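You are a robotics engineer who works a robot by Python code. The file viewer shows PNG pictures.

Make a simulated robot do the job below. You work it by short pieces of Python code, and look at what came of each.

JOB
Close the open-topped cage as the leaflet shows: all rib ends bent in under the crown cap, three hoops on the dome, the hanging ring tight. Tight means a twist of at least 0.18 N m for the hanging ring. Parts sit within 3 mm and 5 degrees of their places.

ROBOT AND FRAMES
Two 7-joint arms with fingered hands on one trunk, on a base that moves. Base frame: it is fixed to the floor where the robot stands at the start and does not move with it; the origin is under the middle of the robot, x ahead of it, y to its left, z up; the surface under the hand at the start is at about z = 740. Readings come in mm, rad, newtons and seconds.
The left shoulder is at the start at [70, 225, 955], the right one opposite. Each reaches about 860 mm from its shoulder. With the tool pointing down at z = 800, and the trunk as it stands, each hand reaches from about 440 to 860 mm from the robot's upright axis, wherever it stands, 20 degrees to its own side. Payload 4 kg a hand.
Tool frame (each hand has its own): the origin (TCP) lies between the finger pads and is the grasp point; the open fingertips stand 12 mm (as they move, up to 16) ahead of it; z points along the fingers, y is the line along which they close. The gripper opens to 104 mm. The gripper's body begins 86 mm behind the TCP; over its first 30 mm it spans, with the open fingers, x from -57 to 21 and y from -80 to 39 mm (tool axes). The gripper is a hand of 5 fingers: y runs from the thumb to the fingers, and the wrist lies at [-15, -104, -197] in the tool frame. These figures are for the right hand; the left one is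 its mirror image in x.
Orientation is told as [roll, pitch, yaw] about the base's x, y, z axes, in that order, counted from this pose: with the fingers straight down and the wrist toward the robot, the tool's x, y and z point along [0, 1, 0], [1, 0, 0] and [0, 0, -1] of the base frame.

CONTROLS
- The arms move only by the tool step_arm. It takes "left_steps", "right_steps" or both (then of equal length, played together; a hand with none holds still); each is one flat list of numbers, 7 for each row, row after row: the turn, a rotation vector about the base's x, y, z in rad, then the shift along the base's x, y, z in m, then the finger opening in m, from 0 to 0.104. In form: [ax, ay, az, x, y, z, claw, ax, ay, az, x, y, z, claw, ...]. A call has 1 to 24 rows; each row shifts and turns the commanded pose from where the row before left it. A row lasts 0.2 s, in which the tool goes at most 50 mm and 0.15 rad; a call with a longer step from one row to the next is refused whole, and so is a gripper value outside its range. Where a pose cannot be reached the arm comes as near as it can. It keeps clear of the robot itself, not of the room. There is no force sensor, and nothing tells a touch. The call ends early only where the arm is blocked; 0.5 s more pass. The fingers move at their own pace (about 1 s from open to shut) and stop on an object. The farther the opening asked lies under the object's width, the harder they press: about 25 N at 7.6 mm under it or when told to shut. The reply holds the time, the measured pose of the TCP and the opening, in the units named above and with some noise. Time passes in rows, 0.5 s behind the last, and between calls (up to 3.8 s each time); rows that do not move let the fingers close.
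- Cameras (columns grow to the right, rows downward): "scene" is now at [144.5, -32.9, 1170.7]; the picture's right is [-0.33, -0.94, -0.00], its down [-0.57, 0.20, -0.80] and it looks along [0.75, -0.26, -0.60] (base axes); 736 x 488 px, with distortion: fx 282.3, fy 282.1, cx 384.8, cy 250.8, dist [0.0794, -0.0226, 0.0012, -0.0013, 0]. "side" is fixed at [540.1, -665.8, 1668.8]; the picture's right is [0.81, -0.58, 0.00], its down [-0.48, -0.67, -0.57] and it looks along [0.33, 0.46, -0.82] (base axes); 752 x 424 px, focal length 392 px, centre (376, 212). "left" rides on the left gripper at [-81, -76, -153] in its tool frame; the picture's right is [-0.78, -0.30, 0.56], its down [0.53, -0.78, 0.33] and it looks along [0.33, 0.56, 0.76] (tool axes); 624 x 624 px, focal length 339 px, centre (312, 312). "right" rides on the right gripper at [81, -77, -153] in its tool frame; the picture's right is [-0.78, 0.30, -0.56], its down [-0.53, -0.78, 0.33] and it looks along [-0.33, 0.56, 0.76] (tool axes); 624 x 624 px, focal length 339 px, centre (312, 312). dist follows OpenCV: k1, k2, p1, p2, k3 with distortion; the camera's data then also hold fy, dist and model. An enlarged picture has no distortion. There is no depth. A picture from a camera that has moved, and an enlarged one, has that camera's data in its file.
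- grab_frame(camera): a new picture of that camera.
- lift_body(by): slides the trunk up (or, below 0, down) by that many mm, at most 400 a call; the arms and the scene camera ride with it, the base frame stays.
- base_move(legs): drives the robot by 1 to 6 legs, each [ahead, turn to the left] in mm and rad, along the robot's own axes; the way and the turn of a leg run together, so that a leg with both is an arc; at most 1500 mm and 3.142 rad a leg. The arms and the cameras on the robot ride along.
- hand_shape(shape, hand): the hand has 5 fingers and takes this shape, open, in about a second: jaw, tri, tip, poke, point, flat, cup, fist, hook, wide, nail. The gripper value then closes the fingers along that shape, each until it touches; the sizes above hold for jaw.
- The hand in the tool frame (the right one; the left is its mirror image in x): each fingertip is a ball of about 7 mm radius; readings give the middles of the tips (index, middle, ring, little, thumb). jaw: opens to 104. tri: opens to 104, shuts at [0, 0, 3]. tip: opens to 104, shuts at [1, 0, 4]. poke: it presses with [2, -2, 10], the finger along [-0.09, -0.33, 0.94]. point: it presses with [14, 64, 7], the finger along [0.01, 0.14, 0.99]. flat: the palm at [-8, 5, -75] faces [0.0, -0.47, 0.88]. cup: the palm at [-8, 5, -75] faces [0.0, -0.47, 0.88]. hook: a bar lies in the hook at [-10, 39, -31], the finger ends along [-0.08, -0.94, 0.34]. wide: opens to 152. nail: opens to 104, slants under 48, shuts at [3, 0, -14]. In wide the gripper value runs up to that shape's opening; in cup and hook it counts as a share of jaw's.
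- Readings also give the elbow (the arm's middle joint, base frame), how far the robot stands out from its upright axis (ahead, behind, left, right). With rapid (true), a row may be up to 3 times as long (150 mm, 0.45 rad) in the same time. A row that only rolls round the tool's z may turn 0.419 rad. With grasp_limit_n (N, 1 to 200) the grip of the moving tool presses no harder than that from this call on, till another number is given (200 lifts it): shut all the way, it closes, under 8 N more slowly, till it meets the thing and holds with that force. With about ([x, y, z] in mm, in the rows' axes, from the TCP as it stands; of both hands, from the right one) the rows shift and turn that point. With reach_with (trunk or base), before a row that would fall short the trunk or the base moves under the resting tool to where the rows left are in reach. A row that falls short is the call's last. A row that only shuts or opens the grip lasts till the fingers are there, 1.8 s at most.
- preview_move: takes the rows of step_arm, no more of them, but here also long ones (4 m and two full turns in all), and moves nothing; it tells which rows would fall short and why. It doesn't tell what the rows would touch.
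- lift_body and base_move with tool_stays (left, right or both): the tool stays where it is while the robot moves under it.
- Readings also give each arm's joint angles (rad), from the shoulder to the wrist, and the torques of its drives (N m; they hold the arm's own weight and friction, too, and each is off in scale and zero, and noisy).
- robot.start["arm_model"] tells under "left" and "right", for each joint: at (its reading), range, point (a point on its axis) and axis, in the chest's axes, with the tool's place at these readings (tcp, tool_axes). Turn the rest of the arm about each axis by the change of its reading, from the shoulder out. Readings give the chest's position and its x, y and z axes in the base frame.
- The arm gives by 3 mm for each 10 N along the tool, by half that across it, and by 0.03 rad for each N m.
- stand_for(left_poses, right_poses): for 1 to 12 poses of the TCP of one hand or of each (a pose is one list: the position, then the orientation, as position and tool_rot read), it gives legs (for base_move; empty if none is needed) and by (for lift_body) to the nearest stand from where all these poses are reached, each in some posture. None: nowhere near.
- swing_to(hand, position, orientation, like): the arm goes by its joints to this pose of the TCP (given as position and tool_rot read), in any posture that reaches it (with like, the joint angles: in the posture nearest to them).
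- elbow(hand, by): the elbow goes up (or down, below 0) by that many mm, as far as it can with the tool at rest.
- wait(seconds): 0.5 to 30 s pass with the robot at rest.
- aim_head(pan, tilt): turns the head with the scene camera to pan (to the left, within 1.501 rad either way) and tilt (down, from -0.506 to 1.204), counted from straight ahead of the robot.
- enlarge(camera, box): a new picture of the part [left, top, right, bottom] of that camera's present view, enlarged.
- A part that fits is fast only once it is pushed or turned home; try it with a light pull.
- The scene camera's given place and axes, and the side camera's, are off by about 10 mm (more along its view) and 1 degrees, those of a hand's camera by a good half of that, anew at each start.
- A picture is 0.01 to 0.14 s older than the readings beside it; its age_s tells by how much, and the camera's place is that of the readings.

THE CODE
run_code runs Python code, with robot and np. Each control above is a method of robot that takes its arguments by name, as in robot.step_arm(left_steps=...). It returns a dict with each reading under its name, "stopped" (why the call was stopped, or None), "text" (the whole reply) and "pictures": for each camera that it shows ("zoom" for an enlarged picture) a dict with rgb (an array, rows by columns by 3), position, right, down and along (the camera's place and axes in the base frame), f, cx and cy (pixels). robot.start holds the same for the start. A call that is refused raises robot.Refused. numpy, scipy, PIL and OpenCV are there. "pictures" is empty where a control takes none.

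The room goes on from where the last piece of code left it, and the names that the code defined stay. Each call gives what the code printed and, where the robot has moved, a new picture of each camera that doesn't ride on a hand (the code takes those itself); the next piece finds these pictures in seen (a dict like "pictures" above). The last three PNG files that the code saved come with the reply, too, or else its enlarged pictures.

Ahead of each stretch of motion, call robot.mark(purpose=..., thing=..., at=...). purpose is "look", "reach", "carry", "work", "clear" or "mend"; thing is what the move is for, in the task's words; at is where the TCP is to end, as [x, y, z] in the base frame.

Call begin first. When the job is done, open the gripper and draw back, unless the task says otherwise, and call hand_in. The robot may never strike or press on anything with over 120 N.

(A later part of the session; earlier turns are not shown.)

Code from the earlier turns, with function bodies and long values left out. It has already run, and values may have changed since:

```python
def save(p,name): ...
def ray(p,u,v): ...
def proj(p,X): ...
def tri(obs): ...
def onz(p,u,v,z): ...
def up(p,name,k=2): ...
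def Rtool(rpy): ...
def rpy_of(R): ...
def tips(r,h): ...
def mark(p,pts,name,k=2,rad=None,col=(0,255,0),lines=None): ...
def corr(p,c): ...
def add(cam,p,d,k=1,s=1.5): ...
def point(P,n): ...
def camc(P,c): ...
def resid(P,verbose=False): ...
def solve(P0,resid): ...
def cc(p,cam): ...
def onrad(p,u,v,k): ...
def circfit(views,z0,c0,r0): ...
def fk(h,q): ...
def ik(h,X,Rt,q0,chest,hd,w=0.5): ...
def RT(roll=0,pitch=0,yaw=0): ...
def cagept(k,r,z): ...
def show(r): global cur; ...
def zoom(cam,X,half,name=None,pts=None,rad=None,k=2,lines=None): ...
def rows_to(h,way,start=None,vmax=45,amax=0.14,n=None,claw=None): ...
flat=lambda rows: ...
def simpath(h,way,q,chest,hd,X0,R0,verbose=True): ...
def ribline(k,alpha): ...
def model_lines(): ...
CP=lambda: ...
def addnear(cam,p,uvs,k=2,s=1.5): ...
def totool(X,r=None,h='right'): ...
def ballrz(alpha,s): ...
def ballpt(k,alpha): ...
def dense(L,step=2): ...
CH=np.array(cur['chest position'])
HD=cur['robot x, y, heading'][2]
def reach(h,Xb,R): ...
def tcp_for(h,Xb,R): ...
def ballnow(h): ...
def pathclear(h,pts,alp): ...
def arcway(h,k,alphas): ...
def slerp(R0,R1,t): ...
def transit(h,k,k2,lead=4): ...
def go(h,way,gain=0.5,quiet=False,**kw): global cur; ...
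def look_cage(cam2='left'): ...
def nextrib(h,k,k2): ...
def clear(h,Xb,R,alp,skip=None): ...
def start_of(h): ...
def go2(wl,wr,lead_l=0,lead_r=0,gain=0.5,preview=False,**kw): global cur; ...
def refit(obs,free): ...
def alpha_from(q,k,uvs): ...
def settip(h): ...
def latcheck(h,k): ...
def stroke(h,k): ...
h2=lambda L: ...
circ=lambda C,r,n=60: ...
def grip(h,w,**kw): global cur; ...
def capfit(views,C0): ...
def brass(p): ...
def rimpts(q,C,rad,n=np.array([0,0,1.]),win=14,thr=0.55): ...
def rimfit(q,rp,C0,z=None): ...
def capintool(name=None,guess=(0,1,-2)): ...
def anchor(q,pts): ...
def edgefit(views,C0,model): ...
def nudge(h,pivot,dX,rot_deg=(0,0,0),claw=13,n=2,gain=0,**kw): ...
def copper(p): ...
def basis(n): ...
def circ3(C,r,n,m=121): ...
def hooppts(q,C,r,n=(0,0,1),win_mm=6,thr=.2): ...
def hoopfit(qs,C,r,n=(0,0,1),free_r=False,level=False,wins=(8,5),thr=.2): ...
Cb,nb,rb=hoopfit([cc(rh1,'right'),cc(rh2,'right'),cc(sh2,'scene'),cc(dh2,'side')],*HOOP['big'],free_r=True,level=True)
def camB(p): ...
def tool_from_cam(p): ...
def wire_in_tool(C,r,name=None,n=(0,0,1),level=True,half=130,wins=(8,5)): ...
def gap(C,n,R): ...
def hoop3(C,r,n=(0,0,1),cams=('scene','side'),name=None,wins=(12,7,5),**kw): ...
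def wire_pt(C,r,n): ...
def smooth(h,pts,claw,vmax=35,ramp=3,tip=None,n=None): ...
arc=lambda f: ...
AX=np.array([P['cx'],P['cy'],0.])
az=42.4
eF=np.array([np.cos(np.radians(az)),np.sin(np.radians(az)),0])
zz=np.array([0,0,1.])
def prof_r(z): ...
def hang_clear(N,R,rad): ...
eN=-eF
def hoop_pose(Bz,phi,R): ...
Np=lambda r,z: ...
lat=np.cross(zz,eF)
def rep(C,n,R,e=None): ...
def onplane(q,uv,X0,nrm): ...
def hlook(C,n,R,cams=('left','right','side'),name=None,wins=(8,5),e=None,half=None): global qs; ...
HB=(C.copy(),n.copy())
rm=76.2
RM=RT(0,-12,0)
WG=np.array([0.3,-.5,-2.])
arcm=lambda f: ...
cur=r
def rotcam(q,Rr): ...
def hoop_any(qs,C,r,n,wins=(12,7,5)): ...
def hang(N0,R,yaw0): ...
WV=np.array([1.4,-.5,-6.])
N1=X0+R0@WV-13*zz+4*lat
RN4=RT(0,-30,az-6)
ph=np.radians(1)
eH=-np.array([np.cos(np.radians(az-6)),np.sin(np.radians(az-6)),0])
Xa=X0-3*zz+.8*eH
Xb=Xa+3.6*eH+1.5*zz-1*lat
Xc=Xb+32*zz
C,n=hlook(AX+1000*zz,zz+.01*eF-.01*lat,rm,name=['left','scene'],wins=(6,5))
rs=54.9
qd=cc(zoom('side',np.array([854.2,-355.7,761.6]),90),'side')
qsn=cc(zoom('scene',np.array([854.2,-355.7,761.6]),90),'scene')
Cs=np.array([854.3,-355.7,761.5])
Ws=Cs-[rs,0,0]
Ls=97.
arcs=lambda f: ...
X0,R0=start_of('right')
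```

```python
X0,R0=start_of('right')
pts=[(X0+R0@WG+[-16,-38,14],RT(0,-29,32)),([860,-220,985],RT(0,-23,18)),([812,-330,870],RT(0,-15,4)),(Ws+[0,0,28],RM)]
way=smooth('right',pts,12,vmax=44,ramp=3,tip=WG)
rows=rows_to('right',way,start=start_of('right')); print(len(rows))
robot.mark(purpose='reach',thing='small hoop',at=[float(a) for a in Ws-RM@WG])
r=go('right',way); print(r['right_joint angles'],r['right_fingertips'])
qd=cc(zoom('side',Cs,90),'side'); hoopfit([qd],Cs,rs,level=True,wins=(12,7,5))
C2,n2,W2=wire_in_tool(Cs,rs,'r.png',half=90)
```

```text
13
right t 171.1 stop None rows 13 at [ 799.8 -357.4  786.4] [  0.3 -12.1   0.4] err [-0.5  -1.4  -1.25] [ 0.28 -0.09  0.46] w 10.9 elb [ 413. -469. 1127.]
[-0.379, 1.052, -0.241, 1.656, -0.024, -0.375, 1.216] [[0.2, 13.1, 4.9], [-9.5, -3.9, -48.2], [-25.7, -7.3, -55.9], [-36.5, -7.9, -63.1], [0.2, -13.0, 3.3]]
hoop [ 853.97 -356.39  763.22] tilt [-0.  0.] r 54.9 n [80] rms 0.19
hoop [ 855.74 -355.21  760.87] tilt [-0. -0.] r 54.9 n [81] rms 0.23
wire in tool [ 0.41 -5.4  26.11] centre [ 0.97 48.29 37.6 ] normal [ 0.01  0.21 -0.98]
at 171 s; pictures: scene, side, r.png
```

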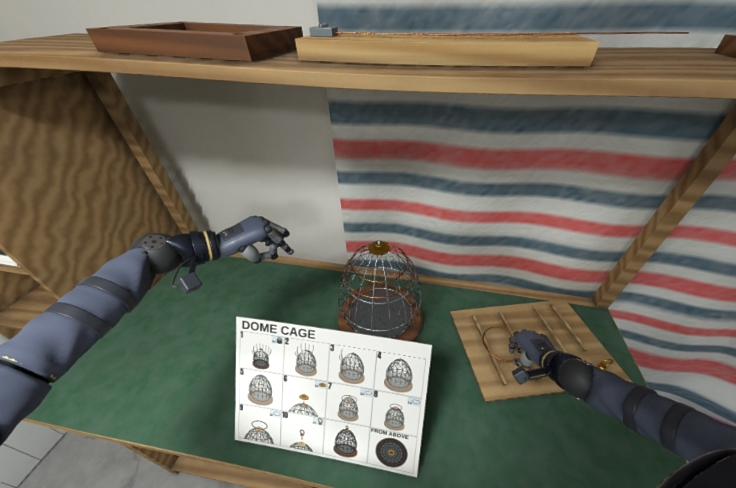

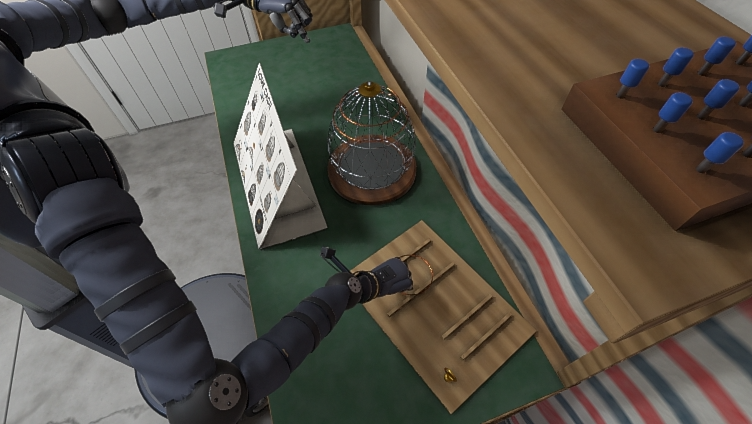

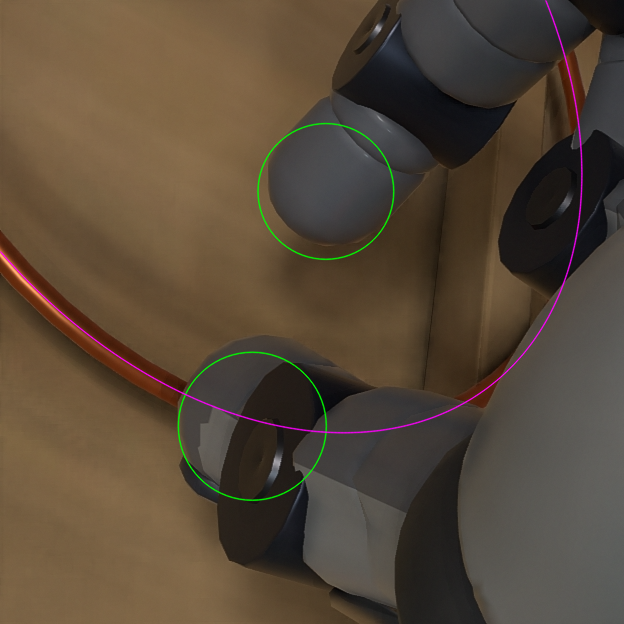

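```python
X0,R0=start_of('right'); Rm_=Rtool(cur['right_tool_rot'])
dX=Rm_@(W2-np.array([0.5,1.5,-.3])); print(dX)
X1=X0+dX; print(X1)
robot.mark(purpose='reach',thing='small hoop',at=[float(a) for a in X1])
r=go('right',[(X0+dX*.55,R0,12,16),(X0+dX*.88,R0,12,10),(X1,R0,12,5),(X1-.4*zz,R0,6,5),(X1-.8*zz,R0,6,5),(X1-1.2*zz,R0,1,5),(X1-1.21*zz,R0,1,5),(X1-1.22*zz,R0,1,5)],gain=.3,grasp_limit_n=4)
print(r['right_fingertips'])
C2,n2,W2=wire_in_tool(Cs,rs,'r.png',half=90,level=False)
zoom('scene',Ws,60,'s.png',k=1)
```

```text
[ -1.21   0.04 -27.27]
[ 798.84 -356.66  759.75]
right t 173.6 stop None rows 8 at [ 799.1 -356.6  760. ] [  0.3 -12.2   0.4] err [0.26 0.06 1.47] [ 0.14 -0.16  0.23] w 5.3 elb [ 411. -452. 1105.]
[[2.0, 5.3, 2.7], [-8.8, -2.6, -55.3], [-25.2, -5.5, -61.2], [-35.8, -6.7, -67.9], [-0.2, -6.0, 0.8]]
hoop [ 853.61 -355.64  762.84] tilt [3.05 0.01] r 54.9 n [79] rms 0.05
wire in tool [ 0.39  2.33 -5.51] centre [ 0.56 55.31  8.88] normal [ 0.01  0.26 -0.97]
at 174 s; pictures: scene, side, r.png, s.png
```

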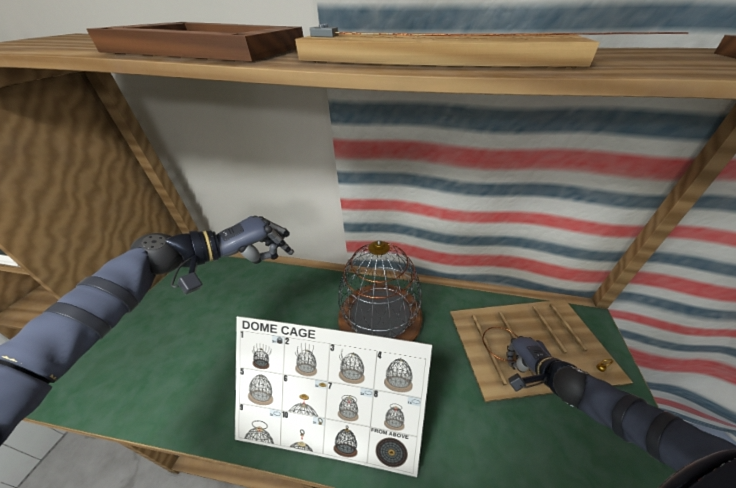

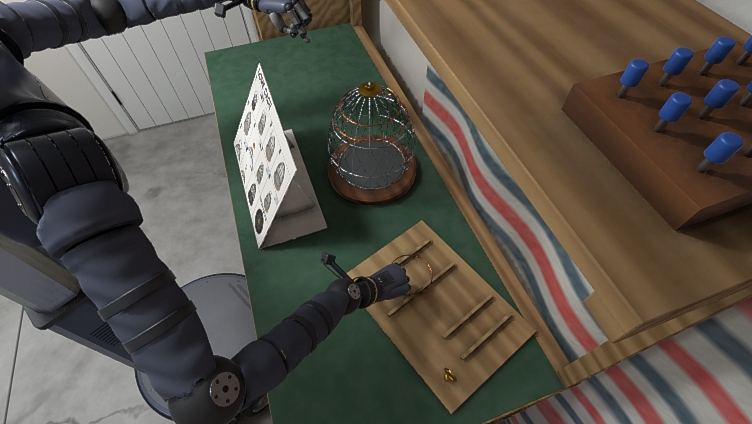

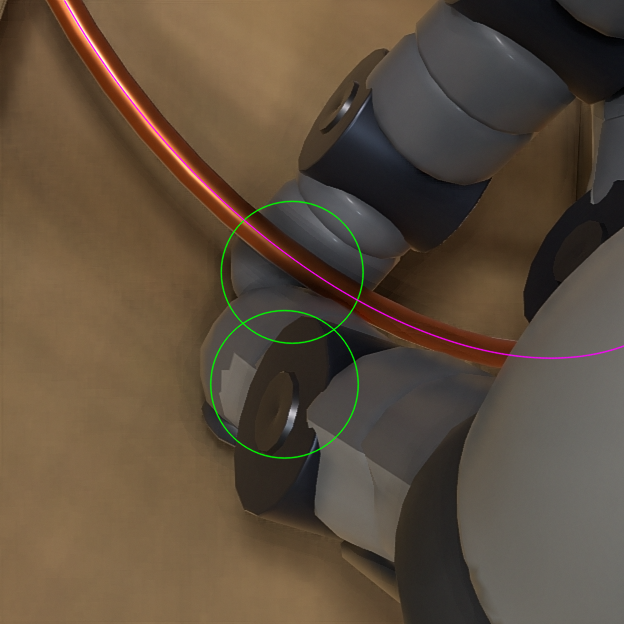

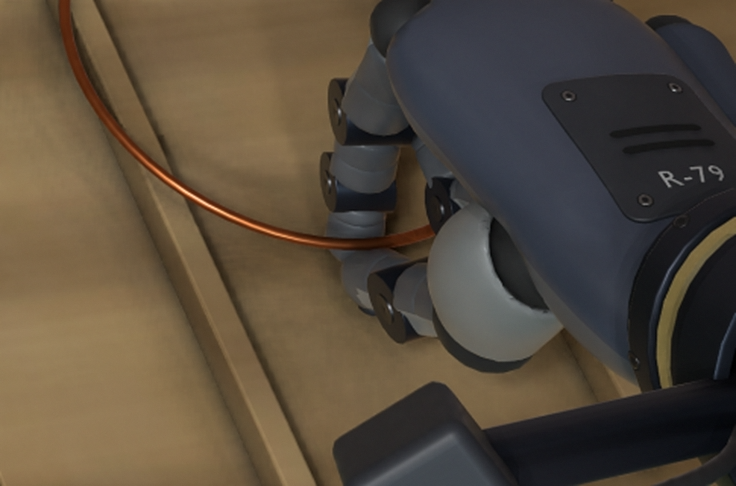

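```python
WV=np.array([1.,0,-6.]); X0,R0=start_of('right'); W0=X0+R0@WV
Ls=93.5; pivs=np.array([W0[0]+Ls,W0[1],761.5])
arcs=lambda f:pivs+Ls*np.array([-np.cos(np.radians(f)),0,np.sin(np.radians(f))])
pts=[(arcs(25),RT(0,-15,0)),(arcs(55)+[0,0,2],RT(0,-19,0)),(arcs(82)+[0,0,12],RT(0,-22,0)),([915,-340,930],RT(0,-25,0)),([975,-260,1050],RT(0,-28,0)),([1035,-140,1132],RT(0,-30,3)),([1050,-30,1150],RT(0,-30,15)),(AX+68*eF+1148*zz,RT(0,-30,az-8))]
way=smooth('right',pts,1,vmax=33,ramp=4,n=24)
rows=rows_to('right',way,start=start_of('right')); print(len(rows),[round(hang_clear(w[0]+w[1]@WV,w[1],rs)) for w in way],np.linalg.norm(np.array(rows)[:,3:6],axis=1).round(3))
for ph,Bz in [(90,1034),(75,1032.5),(60,1031),(45,1029.5),(30,1028),(20,1026.7),(12,1025.7),(8,1025.2),(5,1025)]:
    rB,rN,zN,g=hoop_pose(Bz,ph,rs); print(ph,'B',round(rB,1),Bz,'N',round(rN,1),round(zN,1),g.round(1)[[15,0,1,2,3,4,5,6]])
robot.mark(purpose='carry',thing='small hoop',at=[float(a) for a in way[-1][0]])
r=go('right',way); print(r['right_joint angles'],r['right_fingertips'])
N0=np.array(r['right_position'])+Rtool(r['right_tool_rot'])@WV
hang(N0,rs,az)
zoom('scene',N0-[0,0,80],120,'s.png',k=1)
```

```text
24 [239, 237, 232, 222, 211, 203, 192, 179, 164, 145, 129, 117, 106, 98, 89, 82, 68, 51, 38, 33, 30, 29, 29, 30] [0.01 0.02 0.03 0.04 0.04 0.03 0.04 0.04 0.04 0.04 0.04 0.03 0.03 0.04 0.04 0.04 0.03 0.04 0.04 0.03 0.03 0.02 0.01 0.01]
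90 B 43.2 1034 N -43.2 1143.8 [ -5.4 -12.9 -25.5 -39.6  43.4  47.4  50.4  52.1]
75 B 45.0 1032.5 N -16.6 1138.6 [ -5.4 -12.3 -24.2  32.5  44.9  49.   52.2  54.1]
60 B 46.8 1031 N 8.1 1126.1 [ -5.4 -11.5 -22.1  29.4  42.3  50.1  53.8  56.1]
45 B 48.7 1029.5 N 29.0 1107.1 [-5.4  5.  13.7 24.4 35.3 45.9 53.8 57.8]
30 B 50.6 1028 N 44.5 1082.9 [ 0.   3.5  9.7 17.5 25.2 32.3 38.3 41.4]
20 B 52.3 1026.7 N 50.9 1064.3 [ 0.   2.4  6.7 12.  17.4 22.  25.2 27.1]
12 B 53.5 1025.7 N 53.9 1048.5 [ 0.   1.4  4.   7.3 10.6 13.6 15.7 16.8]
8 B 54.2 1025.2 N 54.6 1040.5 [ 0.   1.   2.6  4.8  7.1  9.1 10.6 11.3]
5 B 54.4 1025 N 54.9 1034.6 [0.  0.6 1.6 3.  4.5 5.8 6.7 7.3]
right t 178.8 stop None rows 24 at [1035.6   44.2 1142.1] [ -0.2 -29.9  34.1] err [ 1.62  0.11 -0.7 ] [-0.22 -0.04 -0.37] w 0.0 elb [ 683. -279. 1148.]
[1.021, 0.522, -0.763, 1.484, 0.702, -0.845, 0.304] [[2.5, 3.8, 3.8], [-8.8, -2.6, -55.3], [-25.2, -5.5, -61.2], [-35.8, -6.5, -67.6], [-1.0, -4.1, 2.5]]
hoop [ -360.72 -1229.09   794.23] tilt [-2.54  1.91] r 54.9 n [85] rms 0.15
['right'] [1034.51   44.92 1095.15] yaw 45.52019693768398 lean 0.5899989440423983
hoop [ -362.61 -1229.53   791.7 ] tilt [-2.26  1.59] r 54.9 n [102, 81] rms 0.32
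['left', 'scene'] [1032.     43.92 1096.85] yaw 45.09169299994177 lean 0.5956753500708293
hoop [ -734.77 -1031.02   777.54] tilt [-1.59  1.23] r 54.9 n [0] rms 0.0
['left'] [ 753.48  327.94 1237.82] yaw 44.3809249367862 lean 0.34663233559897166
at 179 s; pictures: scene, side, l.png, s.png
```

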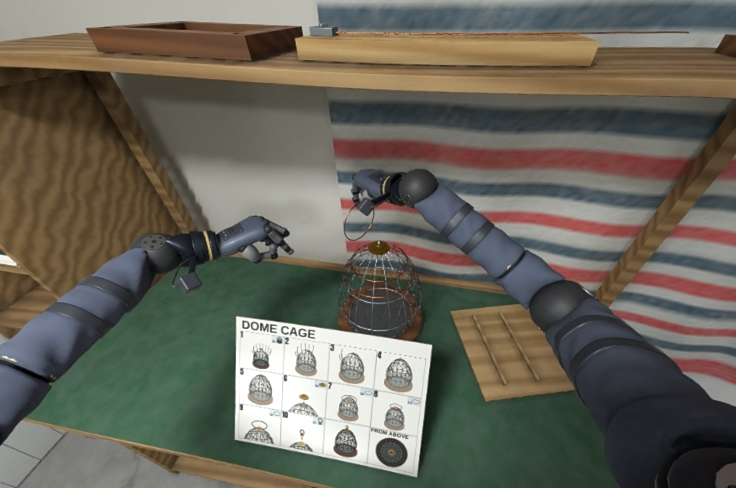

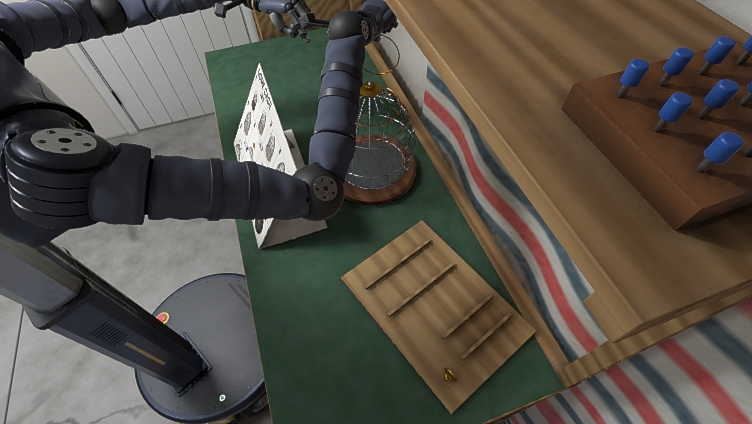

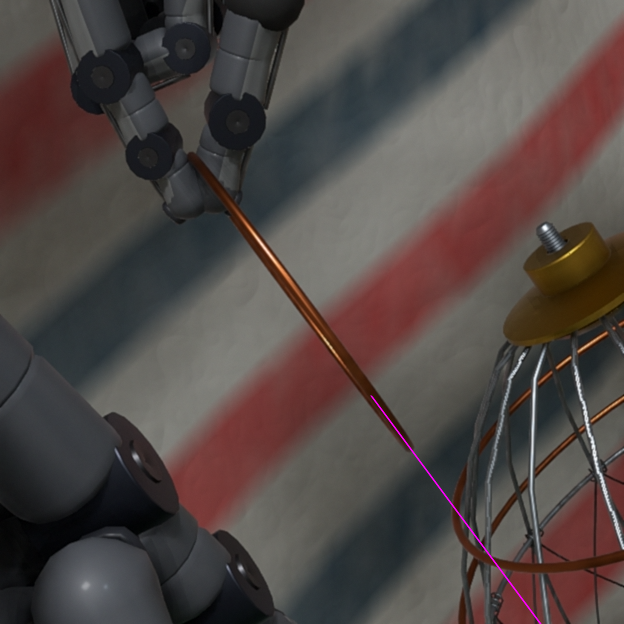

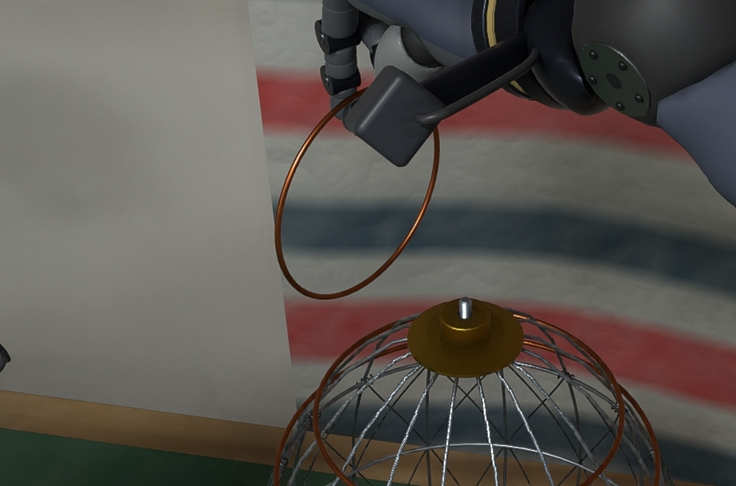

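```python
WV=np.array([.8,2.3,-7.]); RN5=RT(0,-30,az-8.5)
pts=[(Np(*a),RN5) for a in [(-43,1144.5),(-16.6,1138.6),(8.1,1126),(29,1107),(44.5,1083),(50.9,1064.3),(54.2,1046)]]
way=smooth('right',pts,1,vmax=18,ramp=3)
robot.mark(purpose='carry',thing='small hoop',at=[float(a) for a in way[-1][0]])
r=go('right',way); print(r['right_fingertips'])
ph=np.radians(11); C,n=hlook(AX+1035.5*zz,np.cos(ph)*zz-np.sin(ph)*eN,rs,name=['left','scene','right'],wins=(7,5,5))
T=np.array(r['right_position'])+np.array(r['right_fingertips'])@Rtool(r['right_tool_rot']).T
print('index r,lat,z',(T[0]-AX)@eN,(T[0]-AX)@lat,T[0][2],'thumb',(T[4]-AX)@eN,(T[4]-AX)@lat,T[4][2])
```

```text
right t 181.7 stop None rows 12 at [ 942.7  -37.8 1038.9] [ -0.1 -29.9  34.1] err [0.3  1.21 0.11] [-0.09  0.05  0.22] w 0.0 elb [ 588. -378. 1105.]
[[2.5, 3.8, 3.8], [-8.8, -2.6, -55.3], [-25.2, -5.5, -61.2], [-35.8, -6.5, -67.6], [-1.0, -4.1, 2.5]]
hoop [ 978.3    -4.04 1038.9 ] tilt [7.94 7.52] r 54.9 n [75] rms 0.26
left   off fwd -2.7 lat 0.6 z 1038.9 | tilt fwd 10.9 lat 0.2 tot 10.9 gaps [ 2.   4.7  8.2 12.  15.4 18.  19.2 19.1 17.5 14.8 11.4  7.8  4.4  1.9  0.5  0.6]
hoop [ 980.73   -2.81 1037.31] tilt [8.22 7.26] r 54.9 n [47] rms 0.28
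right   off fwd -0.1 lat -0.1 z 1037.3 | tilt fwd 10.9 lat -0.2 tot 10.9 gaps [ 2.4  4.7  7.7 10.7 13.4 15.3 16.3 16.3 15.3 13.3 10.6  7.6  4.6  2.3  1.1  1.1]
hoop [ 514.91 -609.03 1654.72] tilt [27.8  25.13] r 54.9 n [0] rms 0.0
side   off fwd -752.9 lat -133.7 z 1654.7 | tilt fwd 35.2 lat -0.4 tot 35.2 gaps [-934.9 -933.  -930.1 -926.9 -919.6 -910.5 -902.3 -898.9 -903.  -911.3 -920.5 -927.2 -930.5 -933.2 -935.  -935.6]
hoop [ 979.97   -3.37 1035.97] tilt [7.86 7.32] r 54.9 n [70, 39] rms 0.22
scene+side   off fwd -1.0 lat -0.0 z 1036.0 | tilt fwd 10.7 lat 0.1 tot 10.7 gaps [ 0.9  3.3  6.3  9.6 12.5 14.6 15.8 15.8 14.7 12.6  9.7  6.5  3.4  1.  -0.3 -0.4]
index r,lat,z 46.296676900675635 1.3996184134702332 1037.4986407561807 thumb 54.21904452525817 -0.9867496500091474 1034.68948809273
at 182 s; pictures: scene, side, left.png, scene.png, right.png
```

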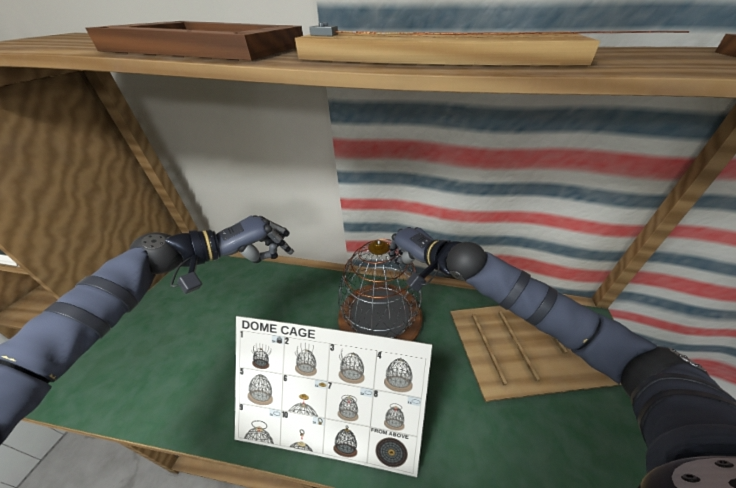

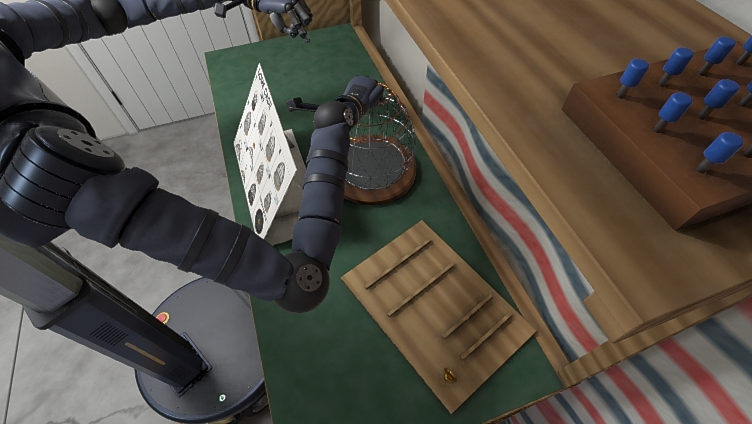

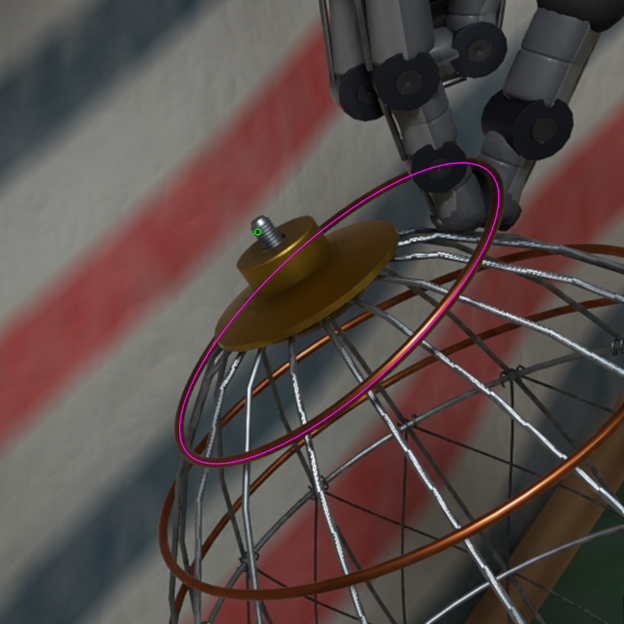

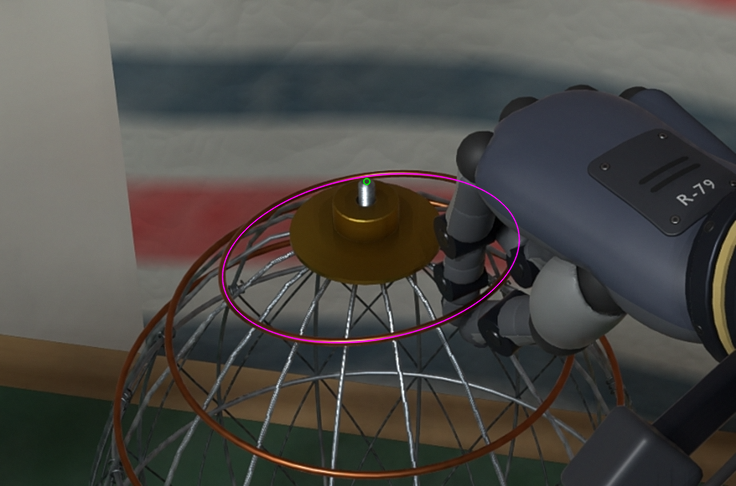

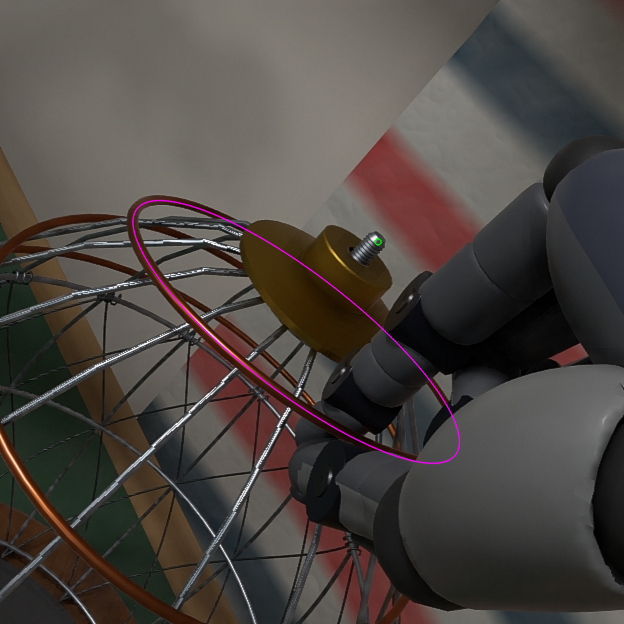

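```python
X0,R0=start_of('right'); eH=-np.array([np.cos(np.radians(az-8.5)),np.sin(np.radians(az-8.5)),0])
Xa=X0-9*zz+.8*eN-.4*lat
robot.mark(purpose='carry',thing='small hoop',at=[float(a) for a in Xa])
r=go('right',[(Xa,R0,1,3.5)],gain=0)
Xb=Xa+4*eH+3.5*zz+.7*lat; Xc=Xb+32*zz+2*eH
robot.mark(purpose='clear',thing='small hoop',at=[float(a) for a in Xc])
r=go('right',[(Xa+(Xb-Xa)/3,R0,5,5),(Xa+(Xb-Xa)*2/3,R0,9,5),(Xb,R0,12.5,5),(Xb+.5*zz,R0,12.5,5),(Xb+6*zz,R0,12.5,7),(Xb+17*zz+eH,R0,12.5,12),(Xc,R0,12.5,16)],gain=0.3)
C,n=hlook(AX+1025.3*zz,zz+.001*eF,rs,name=['left','scene','right'],wins=(7,5,5))
```

```text
right t 182.8 stop None rows 3 at [ 940.8  -39.9 1030.5] [ -0.1 -29.9  34.1] err [-1.43 -0.66  0.66] [-0.05  0.02  0.11] w 0.0 elb [ 582. -381. 1102.]
right t 184.7 stop None rows 7 at [ 938.1  -43.2 1067. ] [ -0.2 -29.9  34.1] err [ 1.32 -1.13  1.66] [-0.13 -0.03 -0.  ] w 14.4 elb [ 588. -390. 1116.]
hoop [ 980.52   -1.43 1028.53] tilt [1.09 1.68] r 54.9 n [55] rms 0.56
left   off fwd 0.7 lat 1.0 z 1028.5 | tilt fwd 1.9 lat 0.5 tot 2.0 gaps [2.2 2.6 3.  3.4 3.7 3.8 3.8 3.7 3.4 3.1 2.7 2.3 2.1 1.9 1.9 2. ]
hoop [ 983.2    -1.68 1025.74] tilt [1.37 1.58] r 54.9 n [62] rms 0.32
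right   off fwd 2.5 lat -1.0 z 1025.7 | tilt fwd 2.1 lat 0.2 tot 2.1 gaps [ 0.5  0.2  0.  -0.   0.   0.2  0.4  0.7  1.1  1.4  1.6  1.7  1.6  1.4  1.1  0.8]
hoop [ 984.63    0.1  1023.3 ] tilt [1.07 1.81] r 54.9 n [50] rms 0.26
side   off fwd 4.7 lat -0.6 z 1023.3 | tilt fwd 2.0 lat 0.6 tot 2.1 gaps [-0.1 -0.8 -1.5 -2.2 -2.8 -3.  -2.9 -2.6 -2.  -1.4 -0.6  0.2  0.7  0.9  0.9  0.5]
hoop [ 983.04   -1.69 1024.92] tilt [1.22 2.  ] r 54.9 n [71, 49] rms 0.4
scene+side   off fwd 2.3 lat -0.9 z 1024.9 | tilt fwd 2.2 lat 0.7 tot 2.3 gaps [-0.4 -0.7 -0.8 -0.8 -0.7 -0.4 -0.   0.3  0.7  1.   1.2  1.2  1.1  0.7  0.3 -0.1]
at 185 s; pictures: scene, side, left.png, scene.png, right.png
```

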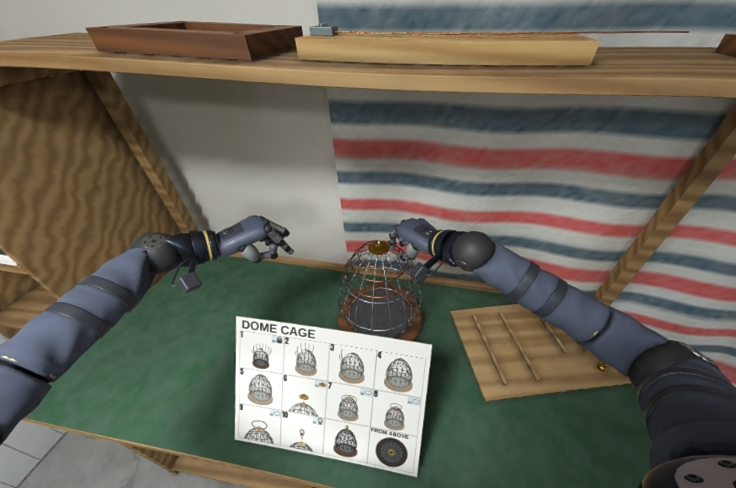

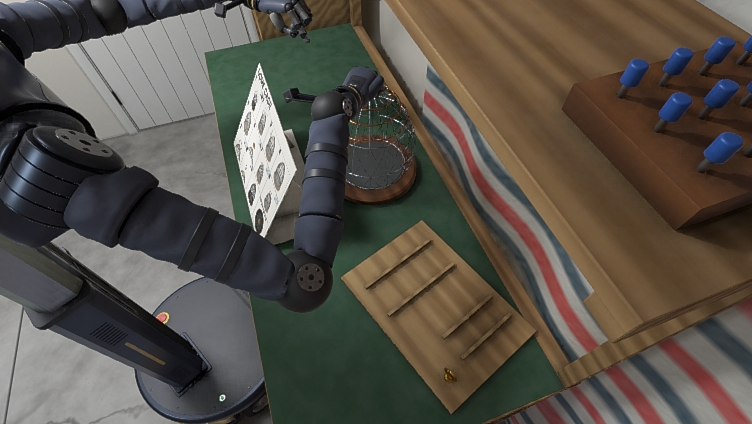

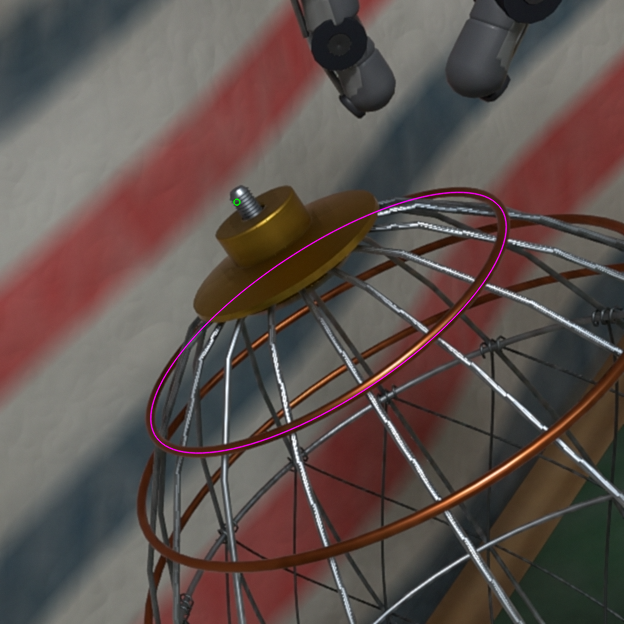

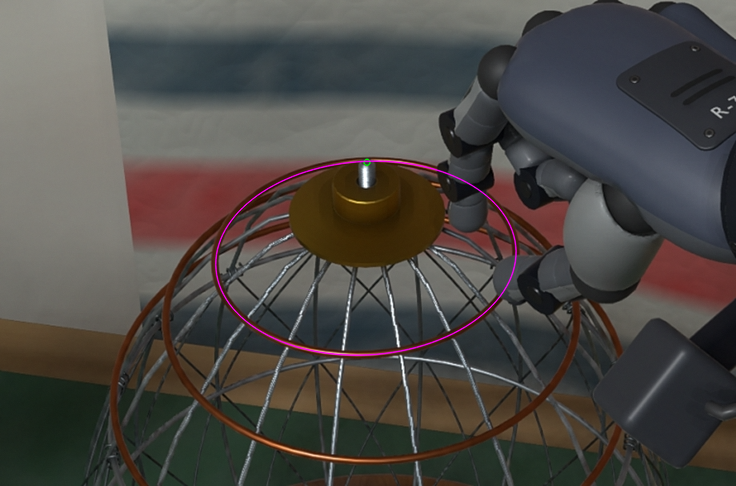

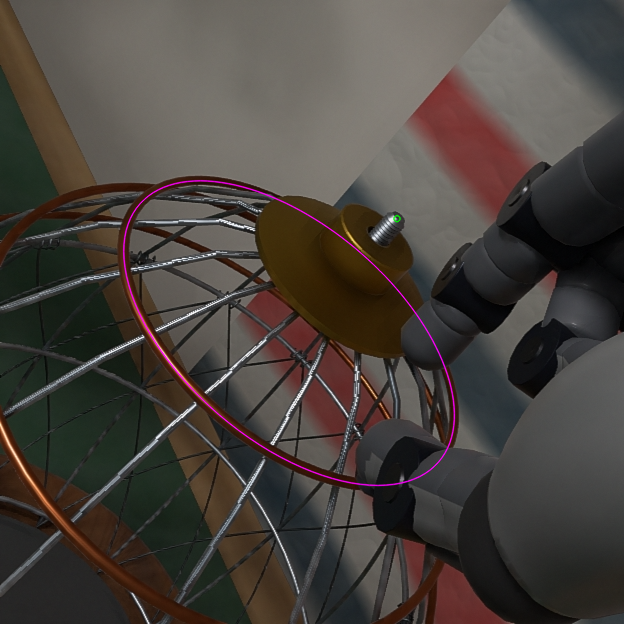

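```python
IX=np.array(cur['right_fingertips'][0]); print(IX)
X0,R0=start_of('right'); I0=X0+R0@IX; print((I0-AX)@eN,(I0-AX)@lat,I0[2])
pts=[(Np(44,1046),R0),(Np(44.6,1035.5),R0),(Np(46.3,1032.8),R0)]
way=smooth('right',pts,12.5,vmax=9,ramp=2,tip=IX)
robot.mark(purpose='mend',thing='small hoop',at=[float(a) for a in way[-1][0]])
r=go('right',way,gain=0); print(r['right_fingertips'])
C,n=hlook(C,n,rs,name=['scene'],wins=(5,4))
I1=np.array(r['right_position'])+Rtool(r['right_tool_rot'])@IX
zoom('left',I1,28,'l.png',k=1); zoom('right',I1,28,'r.png',k=1)
```

```text
[ 0.3 13.6  4.1]
45.25134138328237 -1.7199618962462917 1069.0753475692338
right t 186.2 stop None rows 6 at [ 933.3  -42.1 1028.4] [ -0.1 -30.   34.1] err [-1.94 -0.26 -1.17] [ 0.02 -0.09  0.03] w 14.0 elb [ 577. -387. 1105.]
[[-0.1, 13.6, 4.3], [-9.0, -4.0, -47.0], [-24.6, -7.1, -55.4], [-36.1, -7.6, -62.1], [0.1, -14.6, 2.9]]
hoop [ 993.23  -16.13 1019.57] tilt [-0.67  0.74] r 54.9 n [49] rms 0.42
left   off fwd 0.1 lat -18.4 z 1019.6 | tilt fwd 0.0 lat 1.0 tot 1.0 gaps [-12.4 -15.3 -16.7 -16.7 -15.3 -12.5  -8.5  -3.6   1.7   6.4   9.6   9.7   6.6   1.8  -3.4  -8.4]
hoop [ 982.26   -1.11 1026.75] tilt [0.97 1.19] r 54.9 n [51] rms 0.29
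right   off fwd 2.2 lat 0.1 z 1026.7 | tilt fwd 1.5 lat 0.2 tot 1.5 gaps [1.8 1.7 1.5 1.4 1.2 1.2 1.1 1.2 1.3 1.4 1.6 1.7 1.8 1.9 1.9 1.9]
hoop [ 926.75  -74.96 1099.54] tilt [2.37 4.5 ] r 54.9 n [44] rms 0.32
side   off fwd -88.6 lat -17.0 z 1099.5 | tilt fwd 4.8 lat 1.7 tot 5.1 gaps [-71.5 -70.1 -68.  -65.5 -61.8 -58.  -55.9 -55.4 -56.2 -58.4 -62.3 -65.7 -68.2 -70.2 -71.6 -72.1]
hoop [ 982.61   -1.86 1024.95] tilt [0.75 1.28] r 54.9 n [85, 46] rms 0.35
scene+side   off fwd 1.9 lat -0.7 z 1025.0 | tilt fwd 1.4 lat 0.4 tot 1.5 gaps [-0.  -0.3 -0.5 -0.6 -0.6 -0.5 -0.2  0.1  0.4  0.7  0.9  1.1  1.   0.9  0.6  0.3]
at 186 s; pictures: scene, side, scene.png, l.png, r.png
```

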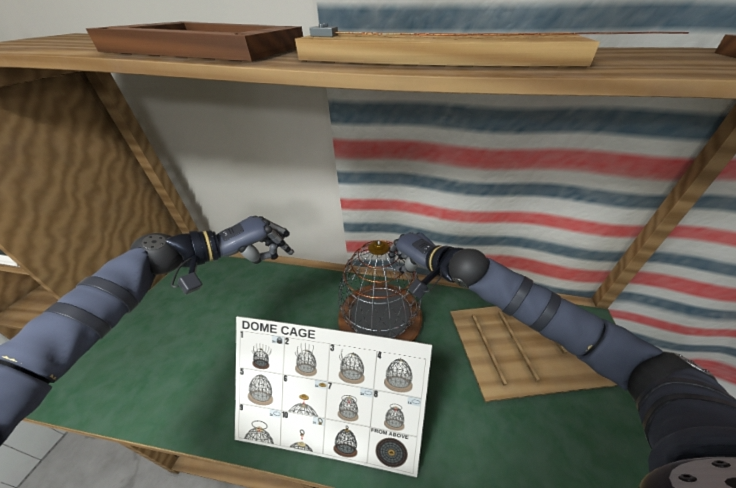

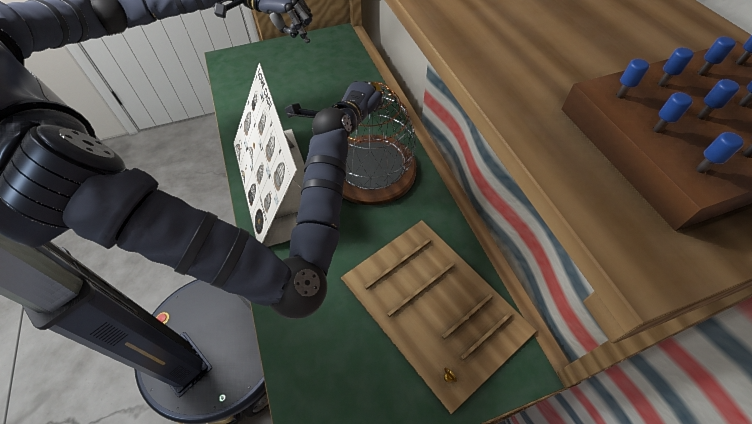

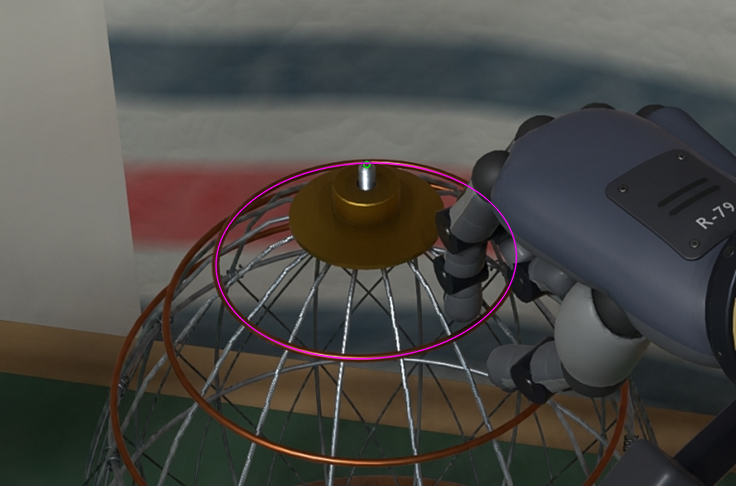

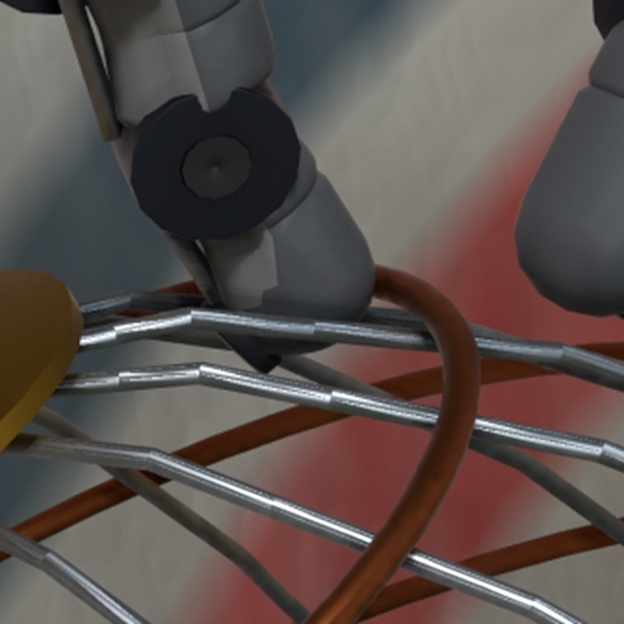

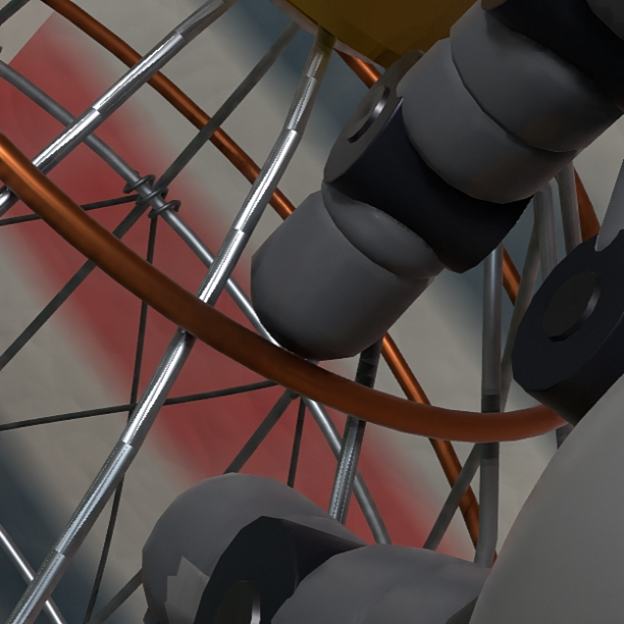

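```python
X0,R0=start_of('right'); X1=X0+1.9*(.78*eN-.62*zz)
robot.mark(purpose='mend',thing='small hoop',at=[float(a) for a in X1])
r=go('right',[(X1,R0,12.5,1)],gain=0)
C,n=hlook(AX+1025*zz+.7*eF,zz+.005*eF,rs,name=['scene','left'],wins=(4,4))
```

```text
right t 186.7 stop None rows 2 at [ 933.5  -43.1 1029.2] [ -0.1 -30.   34.1] err [-0.65 -0.26  0.81] [ 0.02 -0.09  0.03] w 14.0 elb [ 576. -388. 1103.]
hoop [ 985.2    -8.76 1024.79] tilt [-0.18  0.54] r 54.9 n [42] rms 0.42
left   off fwd -0.8 lat -7.5 z 1024.8 | tilt fwd 0.2 lat 0.5 tot 0.6 gaps [-3.8 -4.9 -5.4 -5.2 -4.2 -2.7 -0.7  1.5  3.5  4.9  5.6  5.2  4.   2.2  0.  -2.1]
hoop [ 981.18   -2.81 1026.86] tilt [0.54 0.7 ] r 54.9 n [50] rms 0.22
right   off fwd 0.2 lat -0.4 z 1026.9 | tilt fwd 0.9 lat 0.1 tot 0.9 gaps [1.  1.  1.1 1.3 1.5 1.8 2.  2.1 2.2 2.2 2.1 1.9 1.7 1.4 1.2 1.1]
hoop [ 931.21  -69.16 1093.05] tilt [1.93 3.56] r 54.9 n [44] rms 0.29
side   off fwd -81.4 lat -15.7 z 1093.0 | tilt fwd 3.8 lat 1.3 tot 4.0 gaps [-62.5 -61.2 -59.2 -56.9 -53.7 -50.5 -49.  -48.8 -49.2 -50.8 -54.  -57.1 -59.3 -61.3 -62.6 -63. ]
hoop [ 982.04   -2.61 1025.05] tilt [0.28 0.55] r 54.9 n [82, 47] rms 0.31
scene+side   off fwd 1.0 lat -0.9 z 1025.0 | tilt fwd 0.6 lat 0.2 tot 0.6 gaps [ 0.1 -0.2 -0.4 -0.5 -0.5 -0.3 -0.1  0.2  0.5  0.7  1.   1.1  1.   0.9  0.7  0.4]
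at 187 s; pictures: scene, side, scene.png, left.png
```

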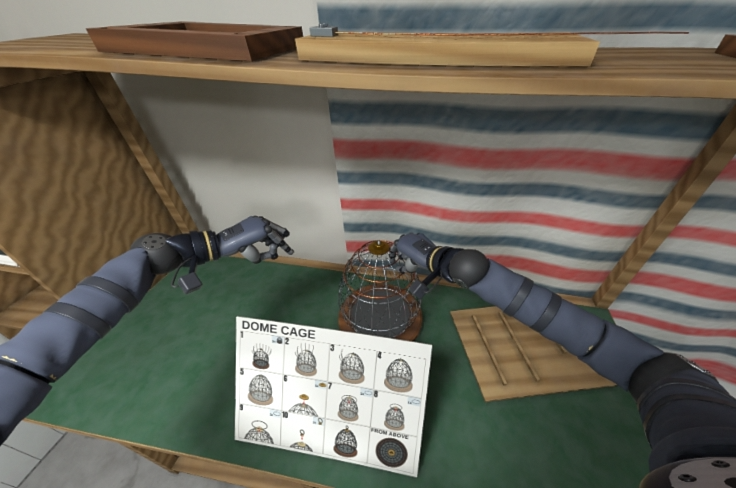

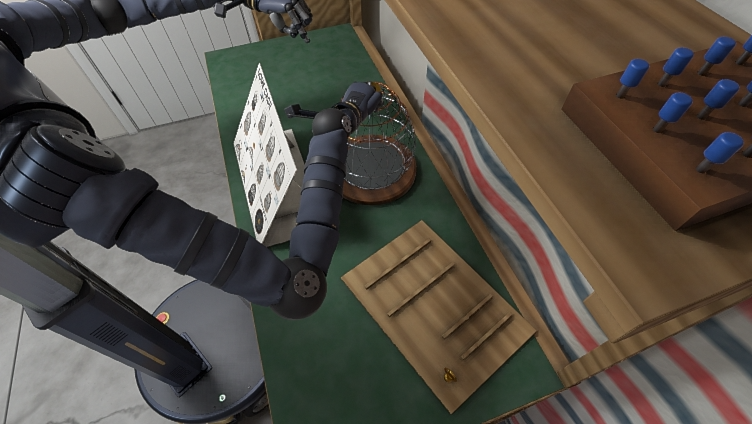

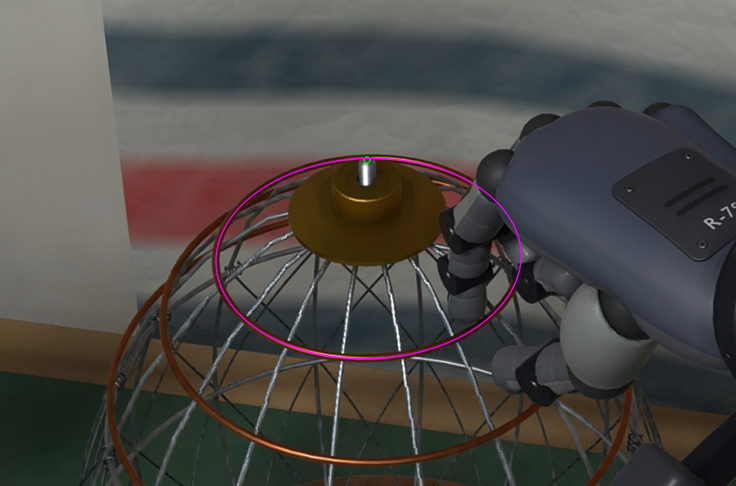

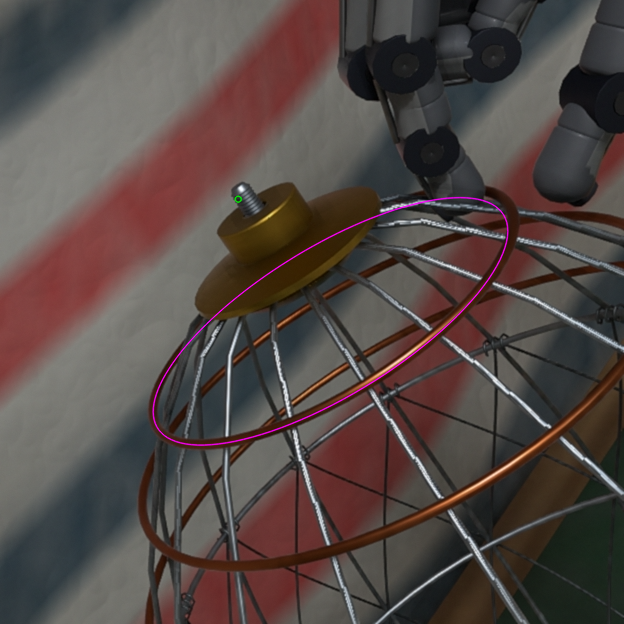

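```python
HS=(C.copy(),n.copy())
RG=np.array([775,-597,770.])
zd=zoom('side',RG,40,'d.png',k=2); zs=zoom('scene',RG,45,'s.png',k=2)
z=robot.enlarge(camera='scene',box=[225,395,425,485])['pictures']['zoom']; mark(cc(z,'scene'),None,'leaf.png',k=2)
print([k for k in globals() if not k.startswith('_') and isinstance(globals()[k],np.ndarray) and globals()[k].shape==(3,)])
```

```text
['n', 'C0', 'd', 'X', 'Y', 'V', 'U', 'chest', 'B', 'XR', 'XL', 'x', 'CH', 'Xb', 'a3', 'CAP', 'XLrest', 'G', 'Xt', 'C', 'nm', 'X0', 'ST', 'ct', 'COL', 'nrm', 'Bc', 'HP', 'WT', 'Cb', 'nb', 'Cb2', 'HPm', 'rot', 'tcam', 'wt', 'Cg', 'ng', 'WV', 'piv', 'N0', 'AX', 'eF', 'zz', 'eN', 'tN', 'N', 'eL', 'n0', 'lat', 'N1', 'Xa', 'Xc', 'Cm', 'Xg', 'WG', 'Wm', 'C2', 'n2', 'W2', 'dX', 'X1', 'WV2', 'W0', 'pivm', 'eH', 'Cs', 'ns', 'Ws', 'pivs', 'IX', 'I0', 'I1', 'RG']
at 187 s; pictures: d.png, s.png, leaf.png
```

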